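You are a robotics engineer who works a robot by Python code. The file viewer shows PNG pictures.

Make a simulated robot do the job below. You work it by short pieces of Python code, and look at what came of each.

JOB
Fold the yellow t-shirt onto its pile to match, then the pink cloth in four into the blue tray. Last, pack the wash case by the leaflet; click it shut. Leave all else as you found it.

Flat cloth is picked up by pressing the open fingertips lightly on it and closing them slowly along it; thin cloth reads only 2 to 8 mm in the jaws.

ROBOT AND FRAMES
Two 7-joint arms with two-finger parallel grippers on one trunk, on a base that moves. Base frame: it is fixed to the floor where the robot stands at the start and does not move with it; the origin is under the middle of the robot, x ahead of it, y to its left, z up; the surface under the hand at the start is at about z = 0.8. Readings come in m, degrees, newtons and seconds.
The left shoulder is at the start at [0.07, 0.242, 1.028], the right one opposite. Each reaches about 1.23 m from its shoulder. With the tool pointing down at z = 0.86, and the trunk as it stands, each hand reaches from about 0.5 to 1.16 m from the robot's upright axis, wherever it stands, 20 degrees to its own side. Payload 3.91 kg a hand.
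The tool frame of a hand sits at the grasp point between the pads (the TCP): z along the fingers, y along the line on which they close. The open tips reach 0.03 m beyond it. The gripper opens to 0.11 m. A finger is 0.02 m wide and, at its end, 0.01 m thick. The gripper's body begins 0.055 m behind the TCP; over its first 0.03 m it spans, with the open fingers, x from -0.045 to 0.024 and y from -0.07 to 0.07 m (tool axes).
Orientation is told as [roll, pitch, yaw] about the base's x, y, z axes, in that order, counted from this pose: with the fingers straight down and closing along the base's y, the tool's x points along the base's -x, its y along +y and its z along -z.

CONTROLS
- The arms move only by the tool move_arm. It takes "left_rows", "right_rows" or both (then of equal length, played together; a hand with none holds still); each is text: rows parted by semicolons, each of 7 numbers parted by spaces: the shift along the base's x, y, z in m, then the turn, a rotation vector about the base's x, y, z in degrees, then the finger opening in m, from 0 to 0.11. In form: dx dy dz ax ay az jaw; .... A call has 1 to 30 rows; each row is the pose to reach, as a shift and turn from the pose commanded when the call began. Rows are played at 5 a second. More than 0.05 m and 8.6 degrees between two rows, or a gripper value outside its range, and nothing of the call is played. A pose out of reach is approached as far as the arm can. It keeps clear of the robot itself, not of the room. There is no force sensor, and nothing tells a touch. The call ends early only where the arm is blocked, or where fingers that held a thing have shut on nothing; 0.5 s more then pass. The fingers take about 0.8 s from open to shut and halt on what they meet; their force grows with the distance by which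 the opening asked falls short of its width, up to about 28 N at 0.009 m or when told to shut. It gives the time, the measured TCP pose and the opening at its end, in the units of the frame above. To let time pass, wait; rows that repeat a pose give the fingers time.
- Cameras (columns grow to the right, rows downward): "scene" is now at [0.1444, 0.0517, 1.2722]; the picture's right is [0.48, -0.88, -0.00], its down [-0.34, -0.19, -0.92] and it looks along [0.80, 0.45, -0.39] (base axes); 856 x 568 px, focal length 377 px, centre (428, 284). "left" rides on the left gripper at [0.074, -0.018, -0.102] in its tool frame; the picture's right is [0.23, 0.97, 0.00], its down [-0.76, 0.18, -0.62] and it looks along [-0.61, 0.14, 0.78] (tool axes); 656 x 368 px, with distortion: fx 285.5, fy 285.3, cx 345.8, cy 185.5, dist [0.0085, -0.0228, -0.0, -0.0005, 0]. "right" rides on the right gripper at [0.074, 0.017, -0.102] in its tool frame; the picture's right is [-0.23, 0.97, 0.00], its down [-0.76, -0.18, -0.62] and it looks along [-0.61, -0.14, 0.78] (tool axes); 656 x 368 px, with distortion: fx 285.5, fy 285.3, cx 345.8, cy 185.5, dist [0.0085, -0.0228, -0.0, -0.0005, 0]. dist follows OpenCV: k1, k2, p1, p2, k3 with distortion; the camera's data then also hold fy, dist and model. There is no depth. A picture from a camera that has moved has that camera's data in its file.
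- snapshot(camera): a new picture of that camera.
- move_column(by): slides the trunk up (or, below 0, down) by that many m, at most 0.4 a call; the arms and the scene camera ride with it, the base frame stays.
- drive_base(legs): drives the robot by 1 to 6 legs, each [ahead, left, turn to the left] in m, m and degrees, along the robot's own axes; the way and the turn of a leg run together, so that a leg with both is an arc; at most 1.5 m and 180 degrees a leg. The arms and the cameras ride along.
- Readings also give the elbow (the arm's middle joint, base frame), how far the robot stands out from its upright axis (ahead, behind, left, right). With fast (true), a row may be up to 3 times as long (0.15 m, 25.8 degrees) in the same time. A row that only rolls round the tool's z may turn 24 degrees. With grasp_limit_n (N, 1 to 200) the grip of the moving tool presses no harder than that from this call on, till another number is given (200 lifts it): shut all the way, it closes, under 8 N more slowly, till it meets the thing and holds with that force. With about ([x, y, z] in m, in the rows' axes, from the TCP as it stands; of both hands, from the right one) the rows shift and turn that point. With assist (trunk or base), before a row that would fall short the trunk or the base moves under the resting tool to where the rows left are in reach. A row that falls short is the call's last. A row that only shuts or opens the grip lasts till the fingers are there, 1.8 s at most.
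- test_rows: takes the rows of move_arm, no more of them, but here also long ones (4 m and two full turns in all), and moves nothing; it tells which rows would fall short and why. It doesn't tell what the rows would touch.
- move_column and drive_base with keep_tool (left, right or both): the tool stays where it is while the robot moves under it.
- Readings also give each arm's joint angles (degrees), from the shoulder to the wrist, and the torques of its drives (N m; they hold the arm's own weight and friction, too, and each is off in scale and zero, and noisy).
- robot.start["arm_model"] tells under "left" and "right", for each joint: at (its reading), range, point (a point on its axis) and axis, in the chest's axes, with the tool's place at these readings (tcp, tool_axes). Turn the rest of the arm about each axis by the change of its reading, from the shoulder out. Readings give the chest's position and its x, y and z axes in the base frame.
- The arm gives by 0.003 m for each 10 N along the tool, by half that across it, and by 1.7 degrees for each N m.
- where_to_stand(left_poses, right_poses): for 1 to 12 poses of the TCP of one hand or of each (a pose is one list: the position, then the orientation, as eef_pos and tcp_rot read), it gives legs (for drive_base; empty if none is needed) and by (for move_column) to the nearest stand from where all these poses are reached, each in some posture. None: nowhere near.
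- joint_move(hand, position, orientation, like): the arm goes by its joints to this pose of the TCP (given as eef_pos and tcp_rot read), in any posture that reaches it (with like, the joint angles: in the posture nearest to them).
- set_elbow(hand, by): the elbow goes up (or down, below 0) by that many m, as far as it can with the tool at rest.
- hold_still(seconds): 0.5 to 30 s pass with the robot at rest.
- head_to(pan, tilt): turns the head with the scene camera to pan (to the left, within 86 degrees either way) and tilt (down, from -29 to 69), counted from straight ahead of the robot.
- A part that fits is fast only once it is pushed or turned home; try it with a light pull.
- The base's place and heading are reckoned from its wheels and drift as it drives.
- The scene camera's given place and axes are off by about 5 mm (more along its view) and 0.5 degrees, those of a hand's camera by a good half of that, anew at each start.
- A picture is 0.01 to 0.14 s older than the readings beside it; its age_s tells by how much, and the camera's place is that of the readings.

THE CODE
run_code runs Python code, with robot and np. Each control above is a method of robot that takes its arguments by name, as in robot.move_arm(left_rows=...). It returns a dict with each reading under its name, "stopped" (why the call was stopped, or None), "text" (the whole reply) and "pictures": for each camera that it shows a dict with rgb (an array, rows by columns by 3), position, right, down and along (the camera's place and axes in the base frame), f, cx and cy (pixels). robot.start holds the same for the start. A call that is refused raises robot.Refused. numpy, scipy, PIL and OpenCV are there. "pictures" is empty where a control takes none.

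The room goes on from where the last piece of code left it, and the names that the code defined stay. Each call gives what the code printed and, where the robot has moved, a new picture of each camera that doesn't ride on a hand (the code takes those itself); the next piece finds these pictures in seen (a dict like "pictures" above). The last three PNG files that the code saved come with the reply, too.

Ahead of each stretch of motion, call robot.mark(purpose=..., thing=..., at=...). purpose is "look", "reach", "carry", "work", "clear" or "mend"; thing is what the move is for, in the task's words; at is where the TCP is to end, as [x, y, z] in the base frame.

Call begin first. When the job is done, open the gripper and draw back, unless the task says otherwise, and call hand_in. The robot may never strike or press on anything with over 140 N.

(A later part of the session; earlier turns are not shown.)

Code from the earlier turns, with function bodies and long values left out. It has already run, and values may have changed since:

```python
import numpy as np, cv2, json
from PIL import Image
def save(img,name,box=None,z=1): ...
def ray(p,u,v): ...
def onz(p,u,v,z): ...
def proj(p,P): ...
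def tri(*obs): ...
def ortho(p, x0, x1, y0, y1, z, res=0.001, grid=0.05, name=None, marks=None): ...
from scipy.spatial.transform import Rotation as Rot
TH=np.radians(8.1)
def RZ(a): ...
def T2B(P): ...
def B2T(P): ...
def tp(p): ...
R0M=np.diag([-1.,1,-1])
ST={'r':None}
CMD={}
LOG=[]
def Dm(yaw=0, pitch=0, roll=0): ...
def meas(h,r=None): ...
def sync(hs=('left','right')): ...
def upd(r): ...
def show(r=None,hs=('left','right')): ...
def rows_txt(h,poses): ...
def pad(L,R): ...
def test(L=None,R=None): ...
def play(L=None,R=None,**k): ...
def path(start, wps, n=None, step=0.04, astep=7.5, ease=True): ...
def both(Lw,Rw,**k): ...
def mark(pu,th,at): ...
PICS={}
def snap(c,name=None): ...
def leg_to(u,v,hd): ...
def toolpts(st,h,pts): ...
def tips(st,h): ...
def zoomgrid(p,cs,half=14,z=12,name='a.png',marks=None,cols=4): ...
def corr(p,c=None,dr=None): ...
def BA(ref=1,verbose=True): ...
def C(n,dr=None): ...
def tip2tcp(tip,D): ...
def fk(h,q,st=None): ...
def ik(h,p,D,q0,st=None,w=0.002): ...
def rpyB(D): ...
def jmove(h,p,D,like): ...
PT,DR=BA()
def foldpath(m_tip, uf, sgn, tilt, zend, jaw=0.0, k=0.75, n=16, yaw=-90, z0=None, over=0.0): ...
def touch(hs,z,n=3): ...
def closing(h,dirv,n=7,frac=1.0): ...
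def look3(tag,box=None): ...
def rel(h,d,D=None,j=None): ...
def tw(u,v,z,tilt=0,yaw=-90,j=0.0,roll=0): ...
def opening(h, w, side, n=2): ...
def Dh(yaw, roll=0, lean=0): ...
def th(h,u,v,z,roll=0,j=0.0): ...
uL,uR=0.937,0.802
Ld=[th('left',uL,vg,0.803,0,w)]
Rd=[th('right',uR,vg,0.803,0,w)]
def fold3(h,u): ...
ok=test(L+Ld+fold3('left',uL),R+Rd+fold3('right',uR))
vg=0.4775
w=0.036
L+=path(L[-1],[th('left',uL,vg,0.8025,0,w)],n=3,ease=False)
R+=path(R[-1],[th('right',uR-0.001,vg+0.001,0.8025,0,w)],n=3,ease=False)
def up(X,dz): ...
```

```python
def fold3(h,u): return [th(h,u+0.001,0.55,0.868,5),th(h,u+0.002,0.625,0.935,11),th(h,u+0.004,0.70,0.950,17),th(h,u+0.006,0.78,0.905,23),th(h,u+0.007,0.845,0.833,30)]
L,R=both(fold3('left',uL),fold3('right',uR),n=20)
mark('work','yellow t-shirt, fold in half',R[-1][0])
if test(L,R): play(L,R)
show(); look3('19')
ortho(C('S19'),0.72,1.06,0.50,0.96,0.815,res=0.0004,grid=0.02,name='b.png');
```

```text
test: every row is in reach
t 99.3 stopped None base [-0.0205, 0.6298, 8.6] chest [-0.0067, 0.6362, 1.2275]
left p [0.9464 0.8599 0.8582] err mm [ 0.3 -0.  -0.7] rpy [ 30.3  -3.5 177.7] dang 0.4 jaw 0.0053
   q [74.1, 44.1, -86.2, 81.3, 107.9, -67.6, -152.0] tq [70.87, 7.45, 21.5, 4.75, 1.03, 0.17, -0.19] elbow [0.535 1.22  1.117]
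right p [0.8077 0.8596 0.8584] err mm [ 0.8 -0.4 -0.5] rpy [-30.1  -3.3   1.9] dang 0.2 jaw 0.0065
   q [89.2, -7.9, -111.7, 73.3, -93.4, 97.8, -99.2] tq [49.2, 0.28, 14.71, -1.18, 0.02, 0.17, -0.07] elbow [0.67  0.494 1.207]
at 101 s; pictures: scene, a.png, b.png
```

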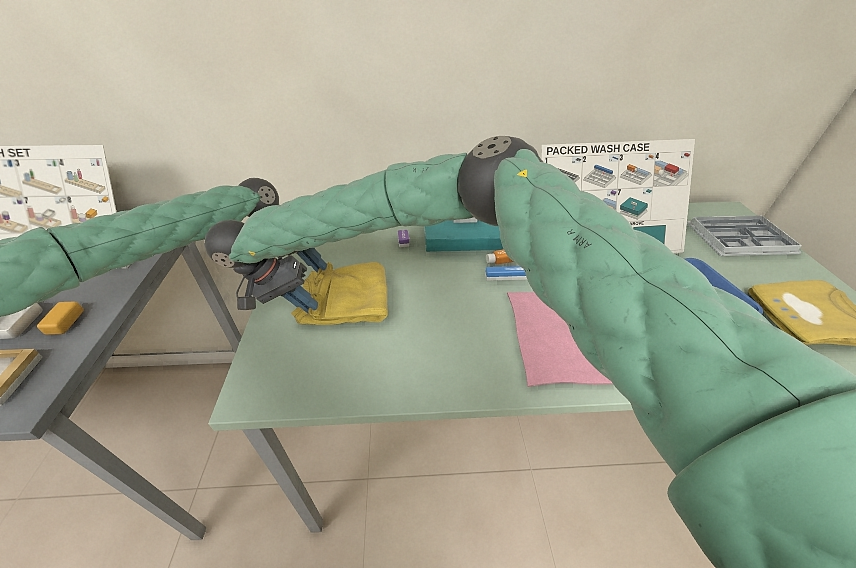

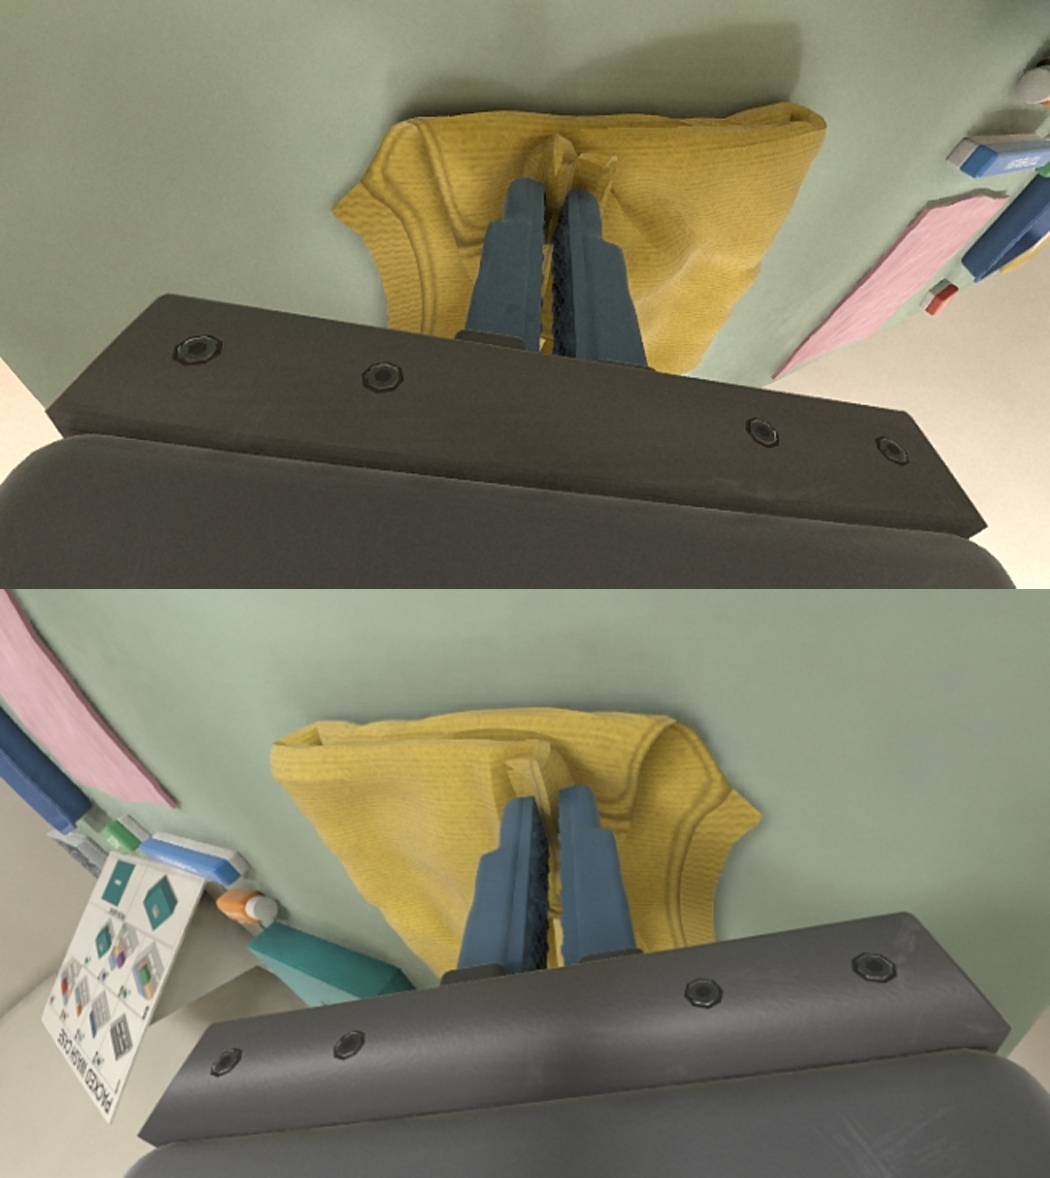

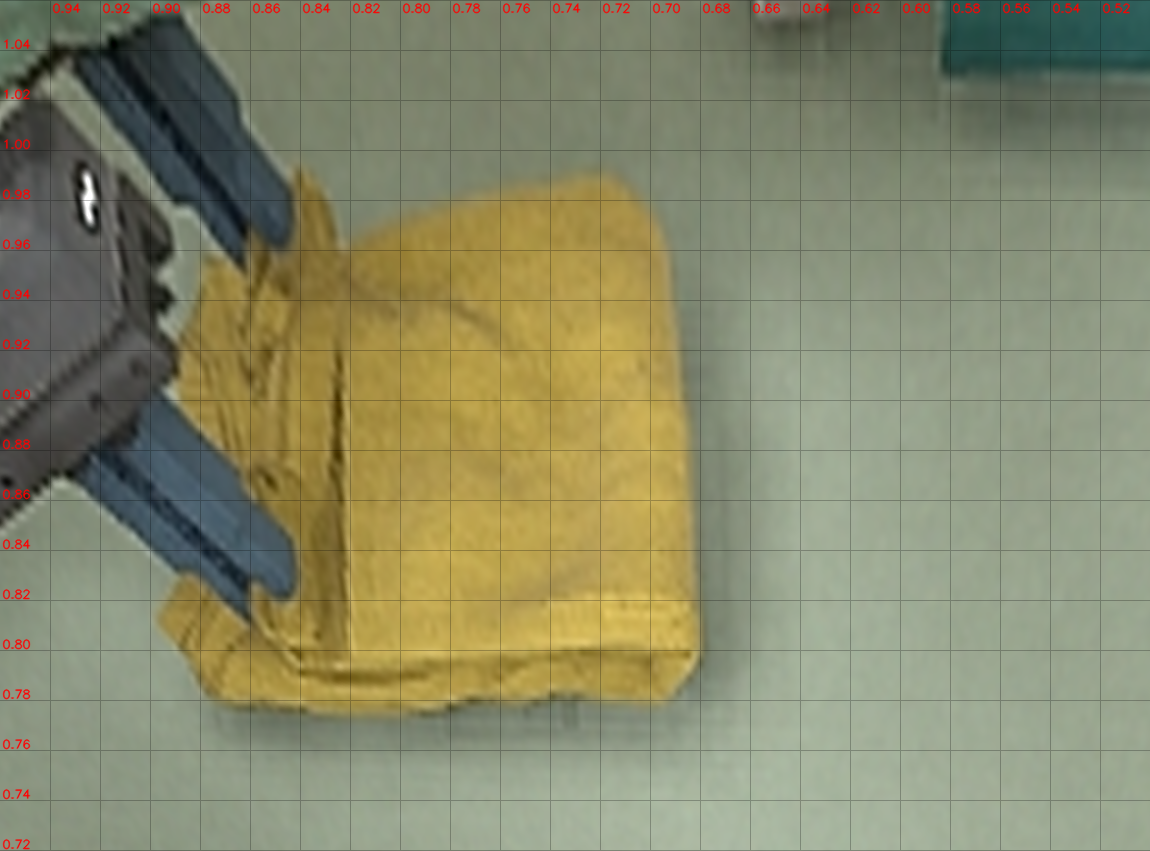

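```python
Lo=opening('left',0.042,-1,3); Ro=opening('right',0.042,1,3)
def wd(h,o,u): return path(o[-1],[(o[-1][0]+[0,0.03,0.018],o[-1][1],0.042),th(h,u,0.865,0.89,18,0.042),th(h,u,0.77,0.895,0,0.042),th(h,u,0.695,0.868,-12,0.042)],n=13)
L=wd('left',Lo,0.940); R=wd('right',Ro,0.804)
mark('clear','yellow t-shirt, hem',Ro[-1][0])
if test(Lo+L,Ro+R):
    play(Lo,Ro); mark('reach','yellow t-shirt, folded end',th('right',0.804,0.695,0.806,-12)[0]); play(L,R)
show(); look3('20')
a=ortho(C('PL20'),0.74,1.02,0.64,0.92,0.815,res=0.0004,grid=0.02); b=ortho(C('PR20'),0.74,1.02,0.64,0.92,0.815,res=0.0004,grid=0.02)
Image.fromarray(np.hstack([a,b])).save('c.png')
ortho(C('S20'),0.72,1.06,0.50,0.96,0.815,res=0.0004,grid=0.02,name='b.png');
```

```text
test: every row is in reach
t 106.4 stopped None base [-0.0205, 0.6297, 8.6] chest [-0.0054, 0.631, 1.2274]
left p [0.9419 0.6877 0.8969] err mm [-0.2 -1.  -0.4] rpy [ -11.6   -4.1 -179.3] dang 0.5 jaw 0.0418
   q [88.2, 22.2, -102.0, 80.0, 87.3, -88.8, -121.5] tq [80.44, -0.04, 20.89, -0.47, 0.18, -0.08, 0.18] elbow [0.651 1.042 1.204]
right p [0.8023 0.6883 0.8965] err mm [ 0.4 -0.5 -0.8] rpy [12.2 -3.9 -0.9] dang 0.2 jaw 0.0422
   q [85.4, 26.6, -99.3, 103.5, -99.0, 67.1, -100.8] tq [50.1, 0.73, 15.38, 3.58, 0.07, -0.59, -0.05] elbow [0.639 0.176 1.182]
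at 106 s; pictures: scene, a.png, c.png, b.png
```

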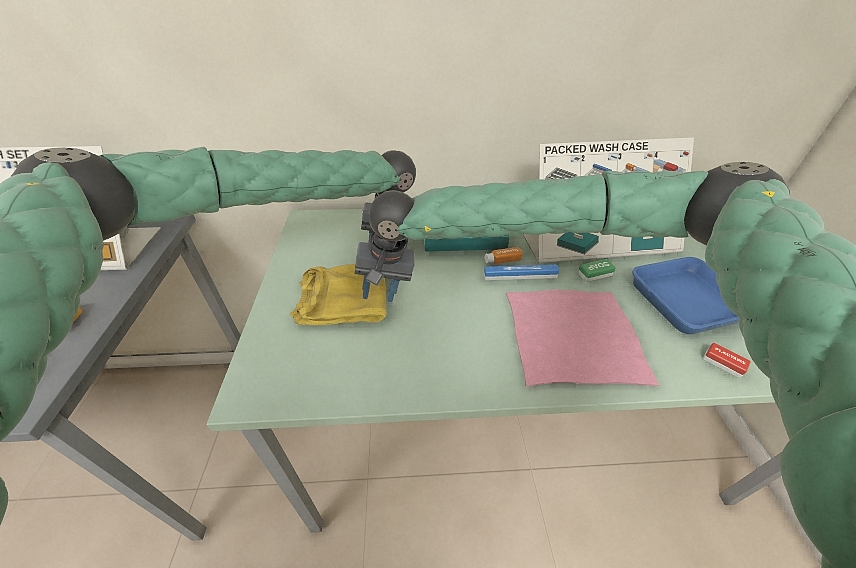

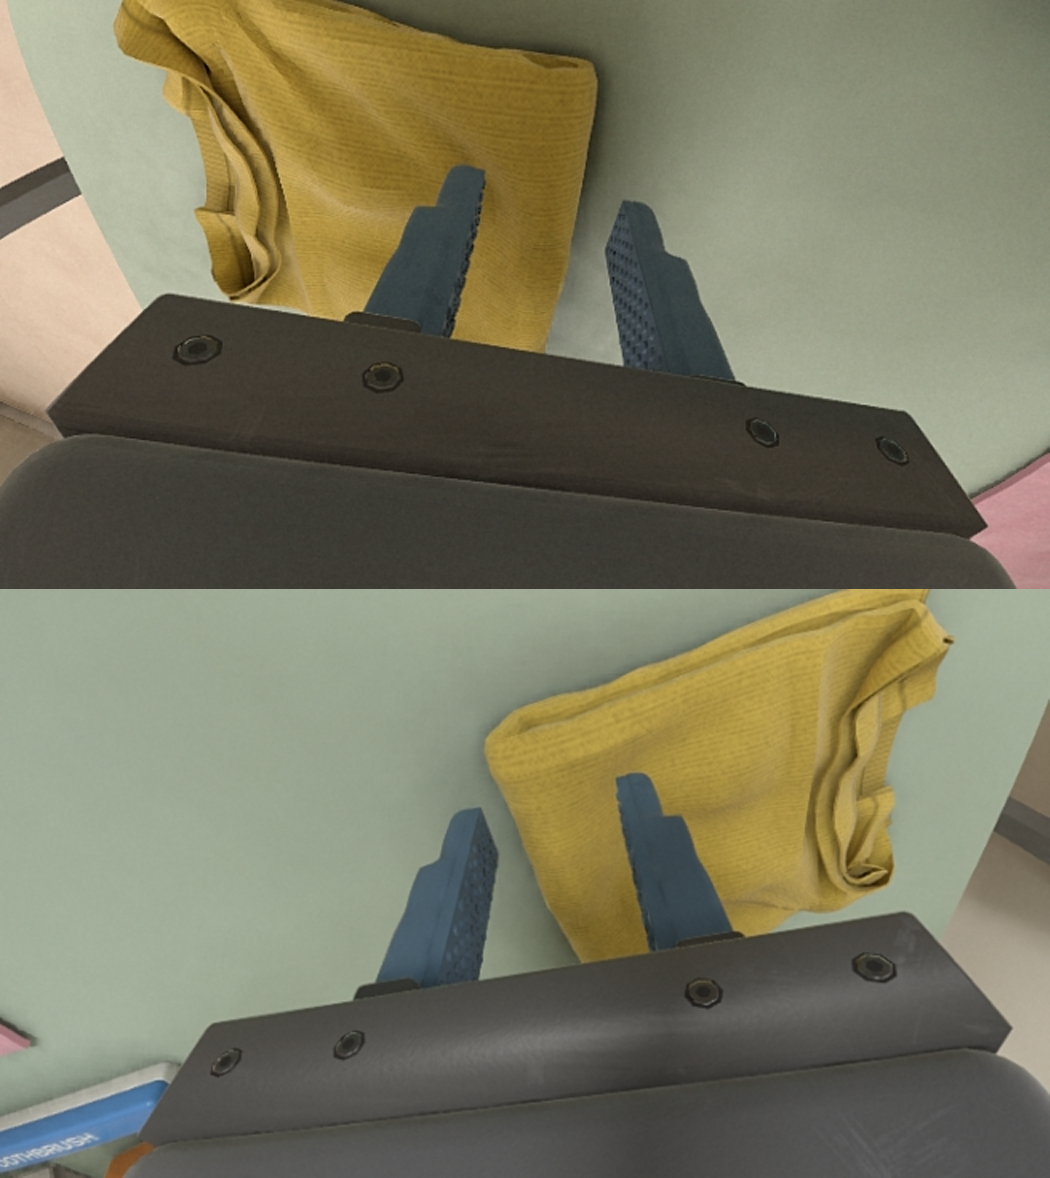

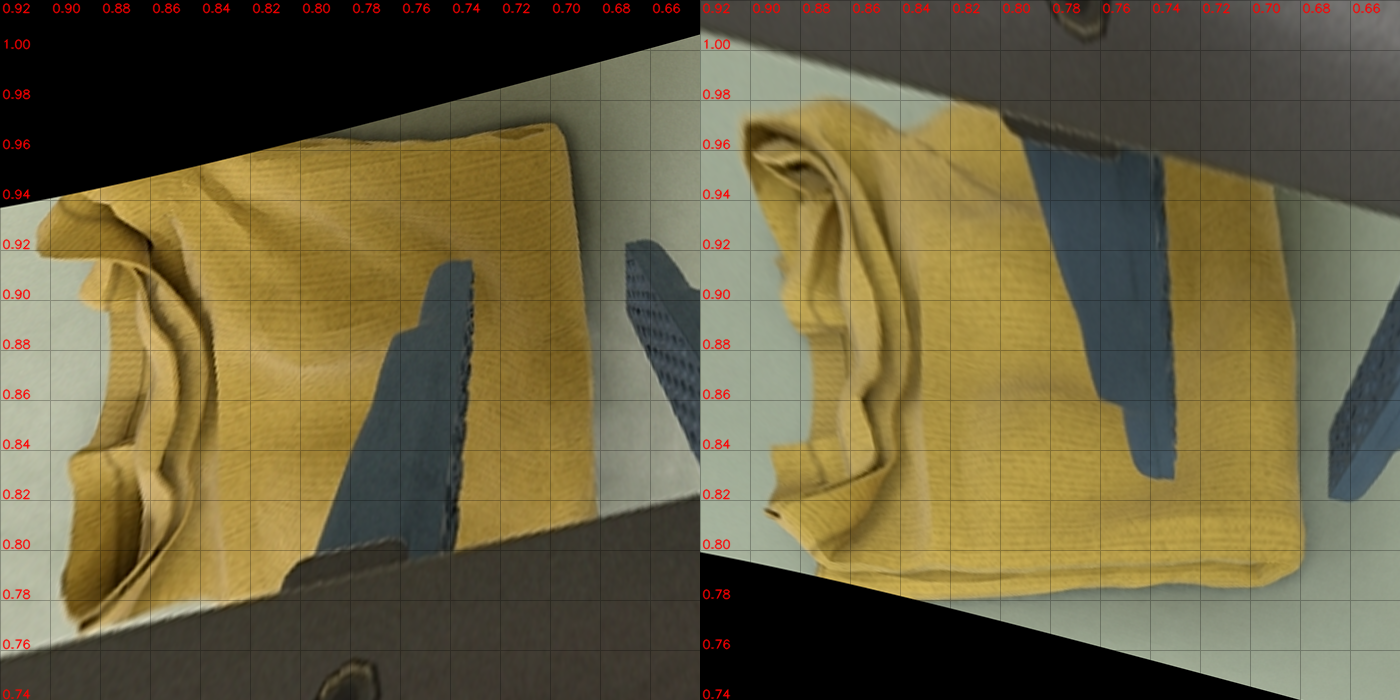

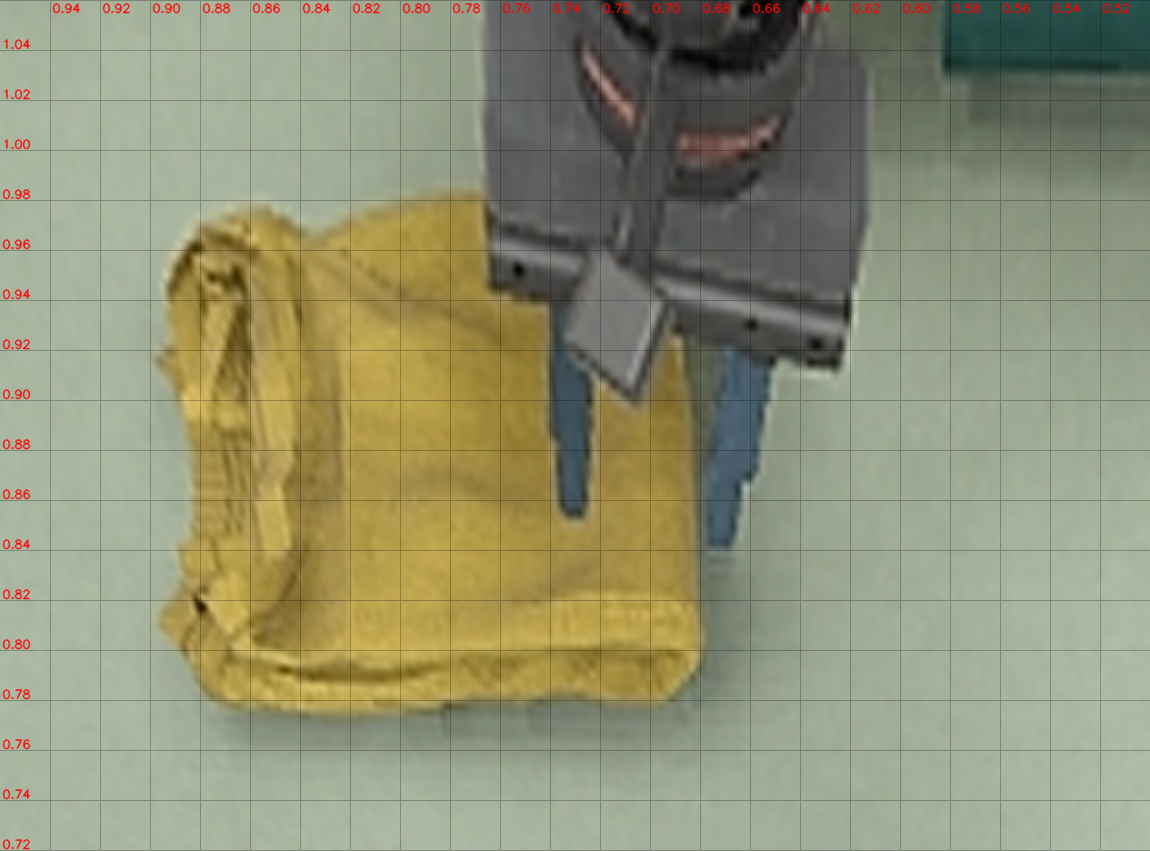

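```python
uL,uR=0.946,0.806; vL,vR=0.7035,0.6935; w=0.038
L,R=both([th('left',uL,vL-0.002,0.832,-7,w)],[th('right',uR,vR-0.002,0.832,-7,w)],n=3)
L+=path(L[-1],[th('left',uL,vL,0.8058,-7,w)],n=5,ease=False); R+=path(R[-1],[th('right',uR,vR,0.8058,-7,w)],n=5,ease=False)
play(L,R); show(); look3('21')
```

```text
t 108.5 stopped None base [-0.0205, 0.6298, 8.6] chest [-0.0065, 0.631, 1.2278]
left p [0.9479 0.6991 0.8366] err mm [-0.2 -0.7  1.1] rpy [  -6.7   -4.  -179.6] dang 0.3 jaw 0.0388
   q [83.8, 23.3, -101.8, 77.8, 86.3, -82.4, -124.4] tq [74.53, 1.17, 17.57, -0.59, 0.39, -0.22, -0.27] elbow [0.644 1.051 1.166]
right p [0.8044 0.69   0.8367] err mm [0.4 0.2 1.2] rpy [ 7.2 -4.  -0.5] dang 0.2 jaw 0.0391
   q [83.1, 23.8, -102.6, 100.0, -102.5, 68.1, -100.4] tq [45.09, 1.68, 13.89, 2.77, 0.04, -0.14, 0.12] elbow [0.646 0.201 1.159]
at 109 s; pictures: scene, a.png
```

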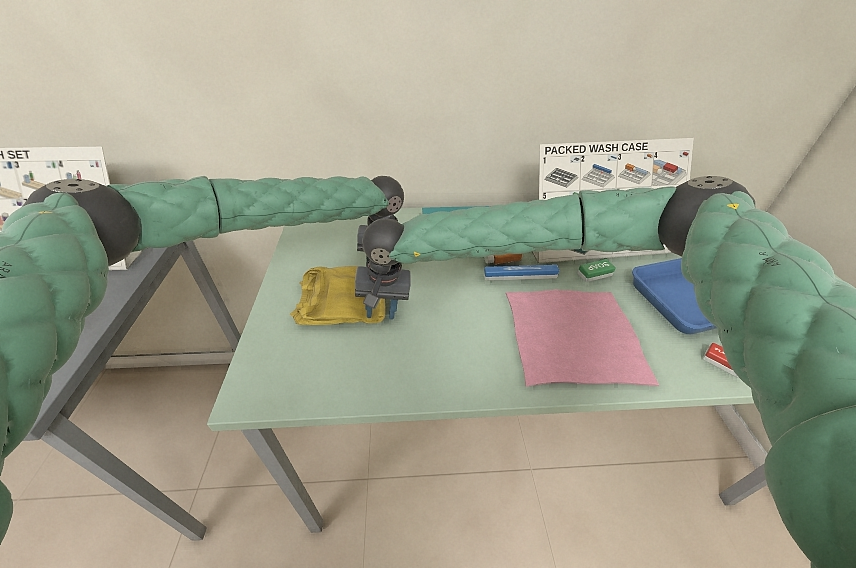

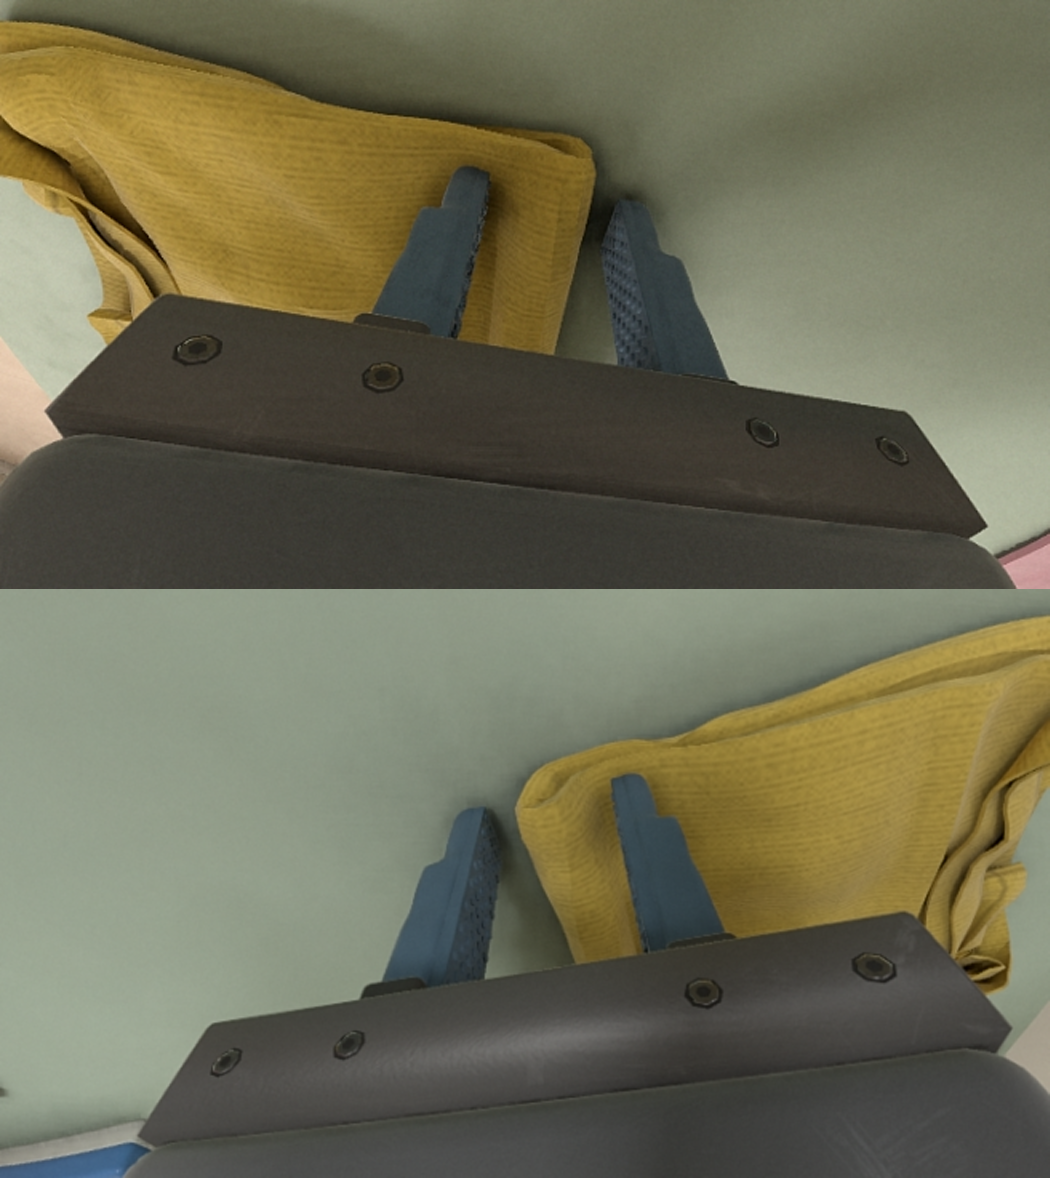

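```python
def closing2(h,dirv,wf,n=5):
    p,D,j=CMD[h]; out=[]
    for i in range(1,n+1):
        jj=j-(j-wf)*i/n; out.append((p+np.array(dirv)*(j-jj)/2,D,jj))
    return out+[(out[-1][0],D,0.0)]*2
dv=[0,np.cos(np.radians(7)),np.sin(np.radians(7))]
mark('work','yellow t-shirt, pinch folded end',CMD['right'][0])
play(closing2('left',dv,0.010),closing2('right',dv,0.010)); show(); look3('22')
```

```text
t 110.5 stopped None base [-0.0205, 0.6298, 8.6] chest [-0.0065, 0.6312, 1.2276]
left p [0.9474 0.7121 0.8387] err mm [-0.7 -1.6  1.5] rpy [  -6.6   -4.  -179.7] dang 0.4 jaw 0.0072
   q [83.9, 24.5, -101.5, 78.6, 86.2, -82.5, -125.0] tq [72.94, 1.2, 17.35, 0.39, 0.15, -0.36, 0.14] elbow [0.641 1.062 1.167]
right p [0.805  0.7042 0.8387] err mm [1.  0.5 1.5] rpy [ 6.9 -4.2 -0.5] dang 0.3 jaw 0.0072
   q [83.2, 22.3, -102.5, 99.2, -102.6, 68.6, -99.8] tq [45.74, 0.87, 13.98, 3.54, 0.45, -0.21, 0.02] elbow [0.651 0.213 1.159]
at 112 s; pictures: scene, a.png
```

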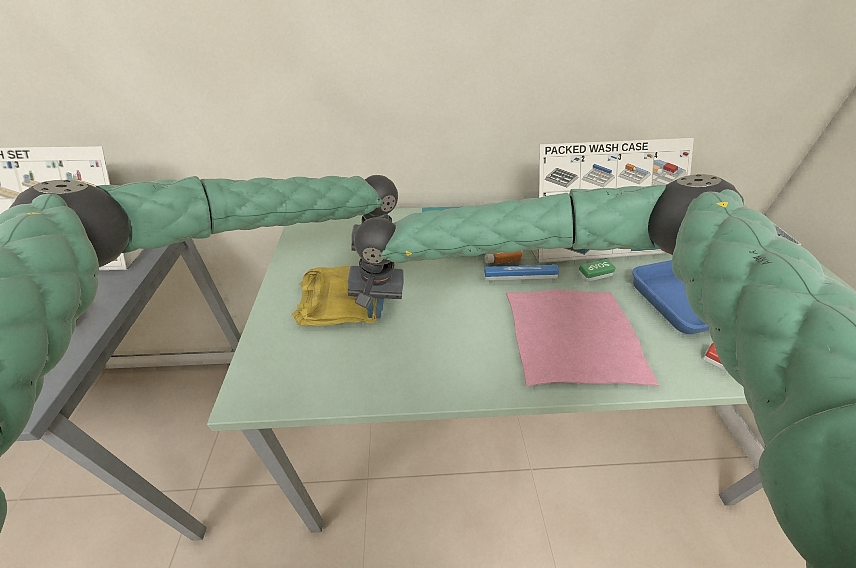

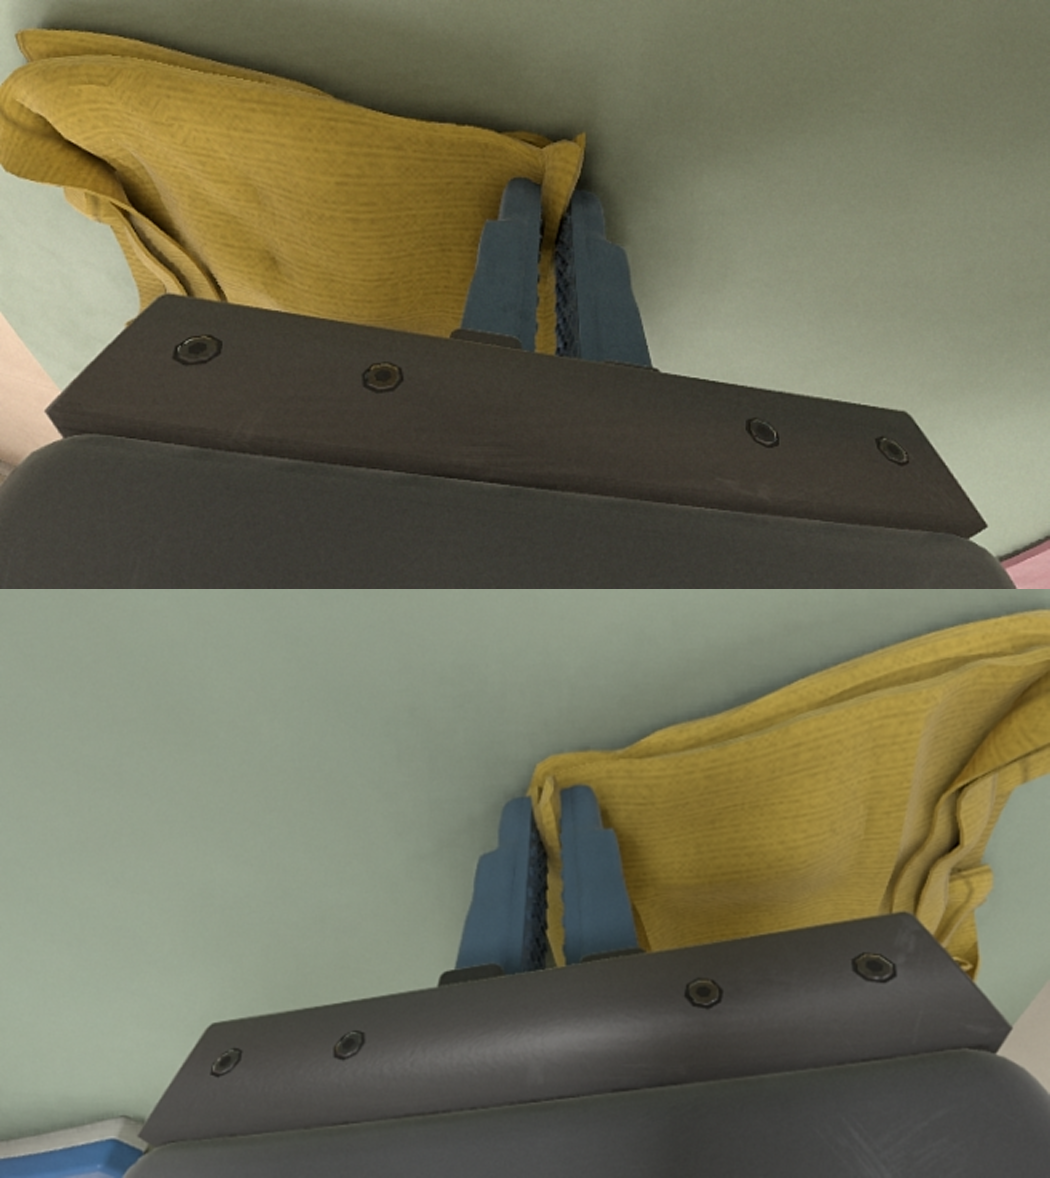

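```python
save(PICS['S1']['rgb'],'a.png',(430,340,650,568),5)
c1=C('S1',DR[0]); print('wall',onz(c1,[462,540,596],[371,485,567],0.0).round(3))
c2=C('S2'); print('S2 skirting',onz(c2,[716,775,820],[408,482,540],0.0).round(3))
print('corner rays',ray(c1,478,200).round(3),c1['position'].round(3),ray(c2,835,118).round(3),c2['position'].round(3))
def inter2(p,a,q,b):
    t=np.linalg.solve(np.stack([a[:2],-b[:2]],1),(q-p)[:2]); return p+a*t[0]
print('corner',inter2(c1['position'],ray(c1,487,105)[0],c2['position'],ray(c2,835,118)[0]).round(3))
def stand_st(u,v,hd,z=None):
    st=dict(ST['r']); h0=np.radians(st['robot x, y, heading'][2]); h1=np.radians(hd)+TH
    b0=np.array([*st['robot x, y, heading'][:2],0]); b1=T2B([u,v,0]); Rz=RZ(h1-h0)
    c=Rz@(np.array(st['chest position'])-b0)+b1
    if z: c[2]=z
    st['chest position']=c; st['chest axes']=np.array(st['chest axes'])@Rz.T; return st
def sim(h,poses,q=None,st=None):
    q=np.array(ST['r'][h+'_joint angles'] if q is None else q,float); out=[]
    for p,D,j in poses:
        q,e=ik(h,np.array(p)+[-0.006,0,0.006],D,q,st); out.append((q,e,fk(h,q,st)[2][3]))
    return out
def rep(o,k=4):
    for q,e,el in o[::k]+[o[-1]]: print('  ',q.round(0),round(e,2),el.round(3))
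# check the model on the last fold
st=LOG[-6]; print(st['time'])
Rr=path(CMD['right'],[th('right',0.78,0.68,0.95,0),th('right',0.71,0.64,1.09,10)],n=8); Ll=path(CMD['left'],[th('left',0.92,0.69,0.95,0),th('left',0.85,0.64,1.09,10)],n=8)
oR=sim('right',Rr); oL=sim('left',Ll); rep(oR); rep(oL)
for stand in((0.06,0.18,-20),(0.03,0.2,-25),(0.0,0.15,-25)):
    st=stand_st(*stand); print(stand)
    for h,u,o in(('right',0.704,oR),('left',0.844,oL)):
        p,D,_=fk(h,o[-1][0],st); q=o[-1][0].copy()
        if h=='right': q,_=ik(h,p,D,q+np.array([45,0,-25,0,0,-35,0]),st)
        X=path((p,D,0),[th(h,u,-0.43,1.07,20),th(h,u,-0.33,0.97,25),th(h,u,-0.21,0.86,30)],n=12)
        print(h,p.round(3),fk(h,q,st)[2][3].round(3)); rep(sim(h,X,q,st),3)
```

```text
wall [[ 1.263 -0.609  0.   ]
 [ 0.692 -0.646  0.   ]
 [ 0.434 -0.662  0.   ]]
S2 skirting [[ 0.975 -0.647 -0.   ]
 [ 0.68  -0.684  0.   ]
 [ 0.5   -0.703  0.   ]]
corner rays [[ 0.834 -0.437 -0.335]] [ 0.152 -0.028  1.259] [[ 0.641 -0.735 -0.221]] [0.216 0.619 1.444]
corner [ 1.312 -0.638  1.102]
94.1
   [  85.   22. -102.  100. -101.   71. -100.] 0.0 [0.657 0.21  1.168]
   [ 95.  24. -99. 107. -92.  84. -97.] 0.0 [0.653 0.194 1.267]
   [104.  26. -96. 115. -83.  95. -92.] 0.0 [0.636 0.182 1.347]
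   [104.  26. -96. 115. -83.  95. -92.] 0.0 [0.636 0.182 1.347]
   [  85.   25. -101.   80.   87.  -83. -125.] 0.0 [0.644 1.065 1.175]
   [  91.   29.  -94.   89.   95.  -87. -121.] 0.0 [0.632 1.098 1.235]
   [  95.   31.  -88.   97.  103.  -87. -115.] 0.0 [0.621 1.116 1.273]
   [  95.   31.  -88.   97.  103.  -87. -115.] 0.0 [0.621 1.116 1.273]
(0.06, 0.18, -20)
right [ 0.66  -0.024  1.125] [ 0.394 -0.341  1.549]
   [ 131.   20. -126.  115.  -67.   69. -103.] 0.0 [ 0.372 -0.368  1.548]
   [ 132.   29. -131.  114.  -71.   71. -115.] 0.0 [ 0.323 -0.432  1.531]
   [ 132.   36. -135.  110.  -76.   73. -129.] 0.0 [ 0.278 -0.48   1.507]
   [ 131.   40. -138.  106.  -81.   72. -142.] 0.0 [ 0.253 -0.506  1.488]
   [ 130.   41. -140.  104.  -85.   71. -148.] 0.0 [ 0.25  -0.513  1.479]
   [ 125.   34. -141.  109.  -92.   69. -135.] 0.0 [ 0.317 -0.481  1.468]
   [ 120.   26. -140.  111.  -96.   68. -123.] 0.0 [ 0.387 -0.438  1.445]
   [ 116.   21. -140.  110.  -98.   69. -116.] 0.0 [ 0.435 -0.402  1.421]
   [ 113.   17. -140.  110.  -99.   70. -112.] 0.0 [ 0.459 -0.38   1.406]
left [ 0.795 -0.075  1.125] [0.749 0.445 1.273]
   [  95.   28.  -87.   94.  103.  -86. -113.] 0.0 [0.752 0.411 1.276]
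   [  95.   17.  -87.   81.  102.  -84. -112.] 0.0 [0.749 0.307 1.275]
   [  94.    5.  -87.   65.  101.  -82. -112.] 0.0 [0.724 0.2   1.27 ]
   [  93.   -4.  -87.   51.  100.  -79. -111.] 0.0 [0.692 0.124 1.261]
   [  91.   -2.  -87.   54.   99.  -73. -106.] 0.0 [0.7   0.138 1.241]
   [  86.   11.  -89.   72.   95.  -64. -102.] 0.0 [0.739 0.254 1.188]
   [  82.   18.  -90.   80.   92.  -59. -102.] 0.0 [0.747 0.323 1.154]
   [  79.   23.  -91.   84.   90.  -55. -103.] 0.0 [0.746 0.37  1.13 ]
   [  78.   24.  -91.   85.   90.  -54. -103.] 0.0 [0.745 0.384 1.124]
(0.03, 0.2, -25)
right [ 0.61  -0.056  1.125] [ 0.317 -0.348  1.549]
   [ 131.   20. -126.  114.  -67.   70. -104.] 0.0 [ 0.298 -0.371  1.547]
   [ 130.   26. -130.  110.  -71.   72. -118.] 0.0 [ 0.261 -0.421  1.525]
   [ 128.   31. -133.  103.  -75.   72. -133.] 0.0 [ 0.237 -0.456  1.5  ]
   [ 126.   33. -135.   97.  -79.   71. -147.] 0.0 [ 0.233 -0.472  1.479]
   [ 125.   32. -136.   96.  -84.   69. -152.] 0.0 [ 0.242 -0.471  1.471]
   [ 120.   25. -138.  102.  -91.   67. -136.] 0.0 [ 0.312 -0.432  1.452]
   [ 116.   18. -138.  103.  -94.   67. -127.] 0.0 [ 0.366 -0.394  1.428]
   [ 113.   13. -138.  102.  -96.   68. -120.] 0.0 [ 0.405 -0.361  1.405]
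   [ 112.   12. -138.  102.  -97.   68. -119.] 0.0 [ 0.415 -0.35   1.398]
left [ 0.74  -0.118  1.125] [0.74  0.404 1.273]
   [  95.   28.  -87.   93.  103.  -86. -114.] 0.0 [0.74  0.372 1.276]
   [  95.   17.  -87.   78.  102.  -85. -114.] 0.0 [0.729 0.273 1.273]
   [  94.    6.  -87.   59.  101.  -82. -115.] 0.0 [0.697 0.171 1.267]
   [  93.   -1.  -87.   46.  100.  -78. -113.] 0.0 [0.666 0.107 1.257]
   [  90.    6.  -88.   57.   98.  -71. -106.] 0.0 [0.697 0.168 1.225]
   [  84.   17.  -89.   72.   95.  -63. -104.] 0.0 [0.728 0.274 1.176]
   [  81.   24.  -90.   79.   92.  -58. -104.] 0.0 [0.733 0.337 1.146]
   [  78.   28.  -90.   83.   91.  -54. -105.] 0.0 [0.732 0.38  1.126]
   [  78.   28.  -90.   83.   91.  -54. -105.] 0.0 [0.732 0.38  1.126]
(0.0, 0.15, -25)
right [ 0.58  -0.106  1.125] [ 0.287 -0.398  1.549]
   [ 130.   19. -125.  114.  -67.   70. -104.] 0.0 [ 0.271 -0.418  1.546]
   [ 129.   25. -129.  108.  -71.   72. -118.] 0.0 [ 0.245 -0.462  1.524]
   [ 127.   28. -132.  100.  -75.   72. -134.] 0.0 [ 0.235 -0.489  1.498]
   [ 124.   29. -134.   94.  -79.   71. -147.] 0.0 [ 0.241 -0.498  1.479]
   [ 122.   25. -135.   96.  -84.   69. -144.] 0.0 [ 0.269 -0.482  1.47 ]
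   [ 117.   17. -136.   99.  -89.   68. -131.] 0.0 [ 0.339 -0.432  1.443]
   [ 114.   11. -136.   99.  -92.   68. -124.] 0.0 [ 0.384 -0.39   1.417]
   [ 111.    6. -137.   98.  -93.   69. -119.] 0.0 [ 0.415 -0.356  1.393]
   [ 111.    6. -137.   98.  -93.   69. -119.] 0.0 [ 0.415 -0.356  1.393]
left [ 0.71  -0.168  1.125] [0.71  0.354 1.273]
   [  95.   28.  -87.   93.  103.  -86. -114.] 0.0 [0.71  0.323 1.275]
   [  95.   18.  -87.   76.  102.  -84. -115.] 0.0 [0.7   0.227 1.271]
   [  94.    8.  -87.   57.  101.  -81. -116.] 0.0 [0.673 0.134 1.263]
   [  92.    5.  -87.   51.  100.  -76. -110.] 0.0 [0.663 0.109 1.248]
   [  86.   18.  -88.   69.   97.  -67. -107.] 0.0 [0.7   0.228 1.193]
   [  81.   26.  -88.   78.   94.  -60. -107.] 0.0 [0.706 0.307 1.155]
   [  78.   31.  -89.   82.   93.  -56. -109.] 0.0 [0.702 0.358 1.131]
   [  77.   33.  -89.   83.   93.  -55. -110.] 0.0 [0.7   0.371 1.124]
at 112 s; pictures: a.png
```

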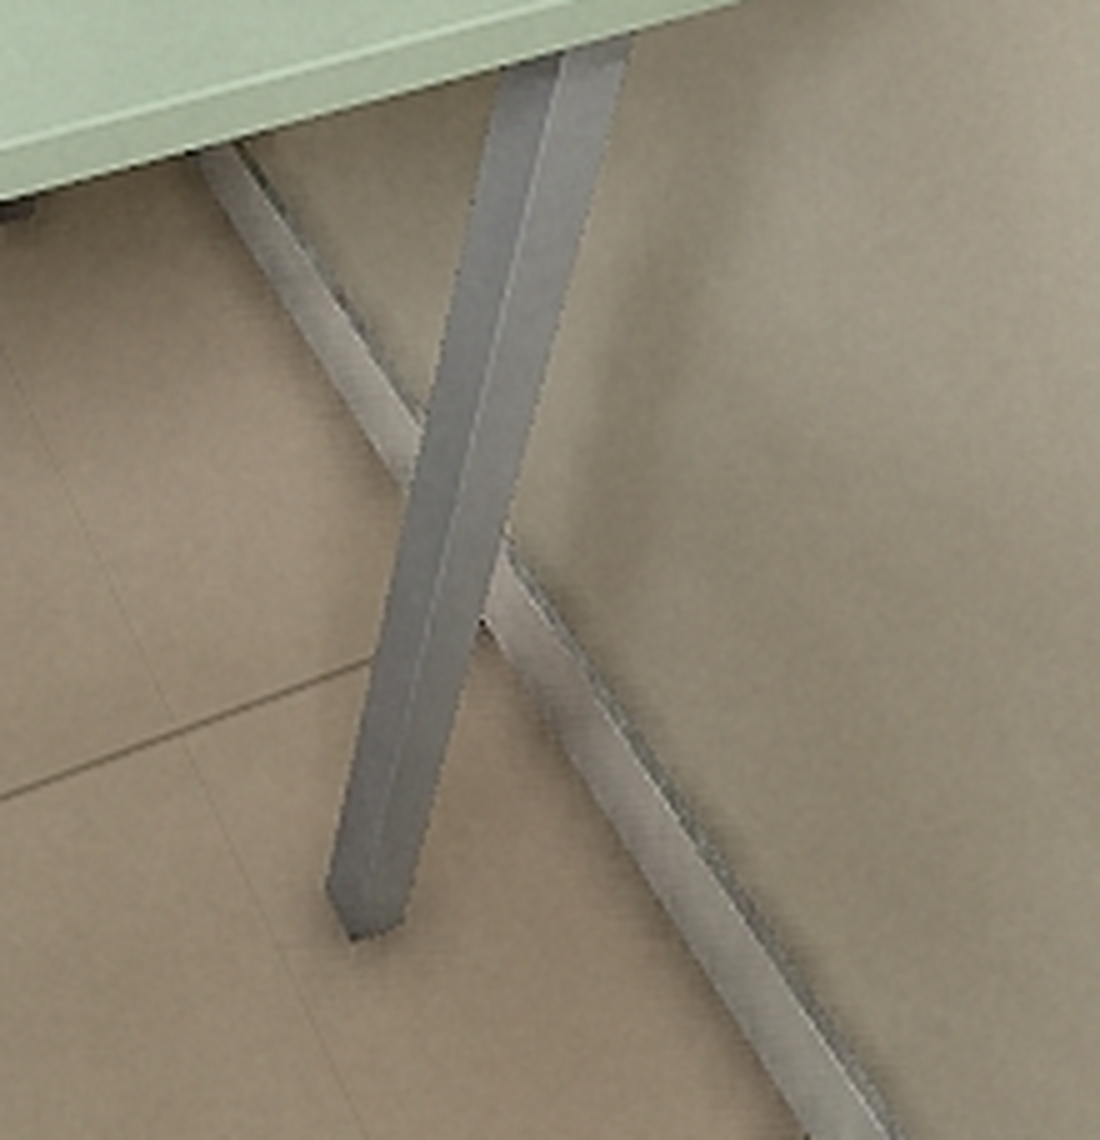

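```python
pL=toolpts(ST['r'],'left',[[0,0,0.03]])[0]; pR=toolpts(ST['r'],'right',[[0,0,0.03]])[0]; print(pL,pR,np.linalg.norm(pL-pR))
SP=0.142
def pair(uc,v,z,roll,yaw=0,j=0.0):
    out=[]
    for h,sg in(('left',1),('right',-1)):
        D=Rot.from_euler('z',yaw,degrees=True)*(Dh(-180,roll,4) if h=='left' else Dh(0,roll,-4))
        tip=np.array([uc,v,z])+RZ(np.radians(yaw))@np.array([sg*SP/2,0,0]); out.append((tip2tcp(tip,D),D,j))
    return out
def ppath(ws,**k): 
    P=[pair(*w_) for w_ in ws]; return both([p[0] for p in P],[p[1] for p in P],**k)
L,R=ppath([(0.874,0.718,0.89,-5,3),(0.86,0.71,1.0,0,2),(0.82,0.66,1.09,8,0)],n=13)
mark('carry','yellow t-shirt',pair(0.775,-0.21,0.86,30)[1][0])
if test(L,R): play(L,R)
show(); look3('23'); save(PICS['S23']['rgb'],'b.png',(300,80,560,340),4)
```

```text
[0.94529265 0.71555315 0.80897141] [0.80716665 0.70779132 0.80899726] 0.13834391576445473
test: every row is in reach
t 116.2 stopped None base [-0.0205, 0.6298, 8.6] chest [-0.0063, 0.6316, 1.2276]
left p [0.8925 0.664  1.1188] err mm [-0.6 -0.2 -0.8] rpy [  8.   -4.  179.1] dang 0.3 jaw 0.0068
   q [96.1, 30.0, -89.2, 91.5, 102.2, -88.4, -119.1] tq [74.9, -0.58, 22.56, -1.52, 0.18, 0.23, -0.29] elbow [0.621 1.109 1.281]
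right p [0.7458 0.6638 1.1199] err mm [-1.1 -0.3  0.3] rpy [-8.1 -3.9  0.3] dang 0.3 jaw 0.0072
   q [104.0, 24.2, -96.1, 109.7, -83.3, 93.1, -95.3] tq [46.38, 0.23, 16.67, -0.68, 0.3, 0.1, -0.29] elbow [0.635 0.197 1.347]
at 117 s; pictures: scene, a.png, b.png
```

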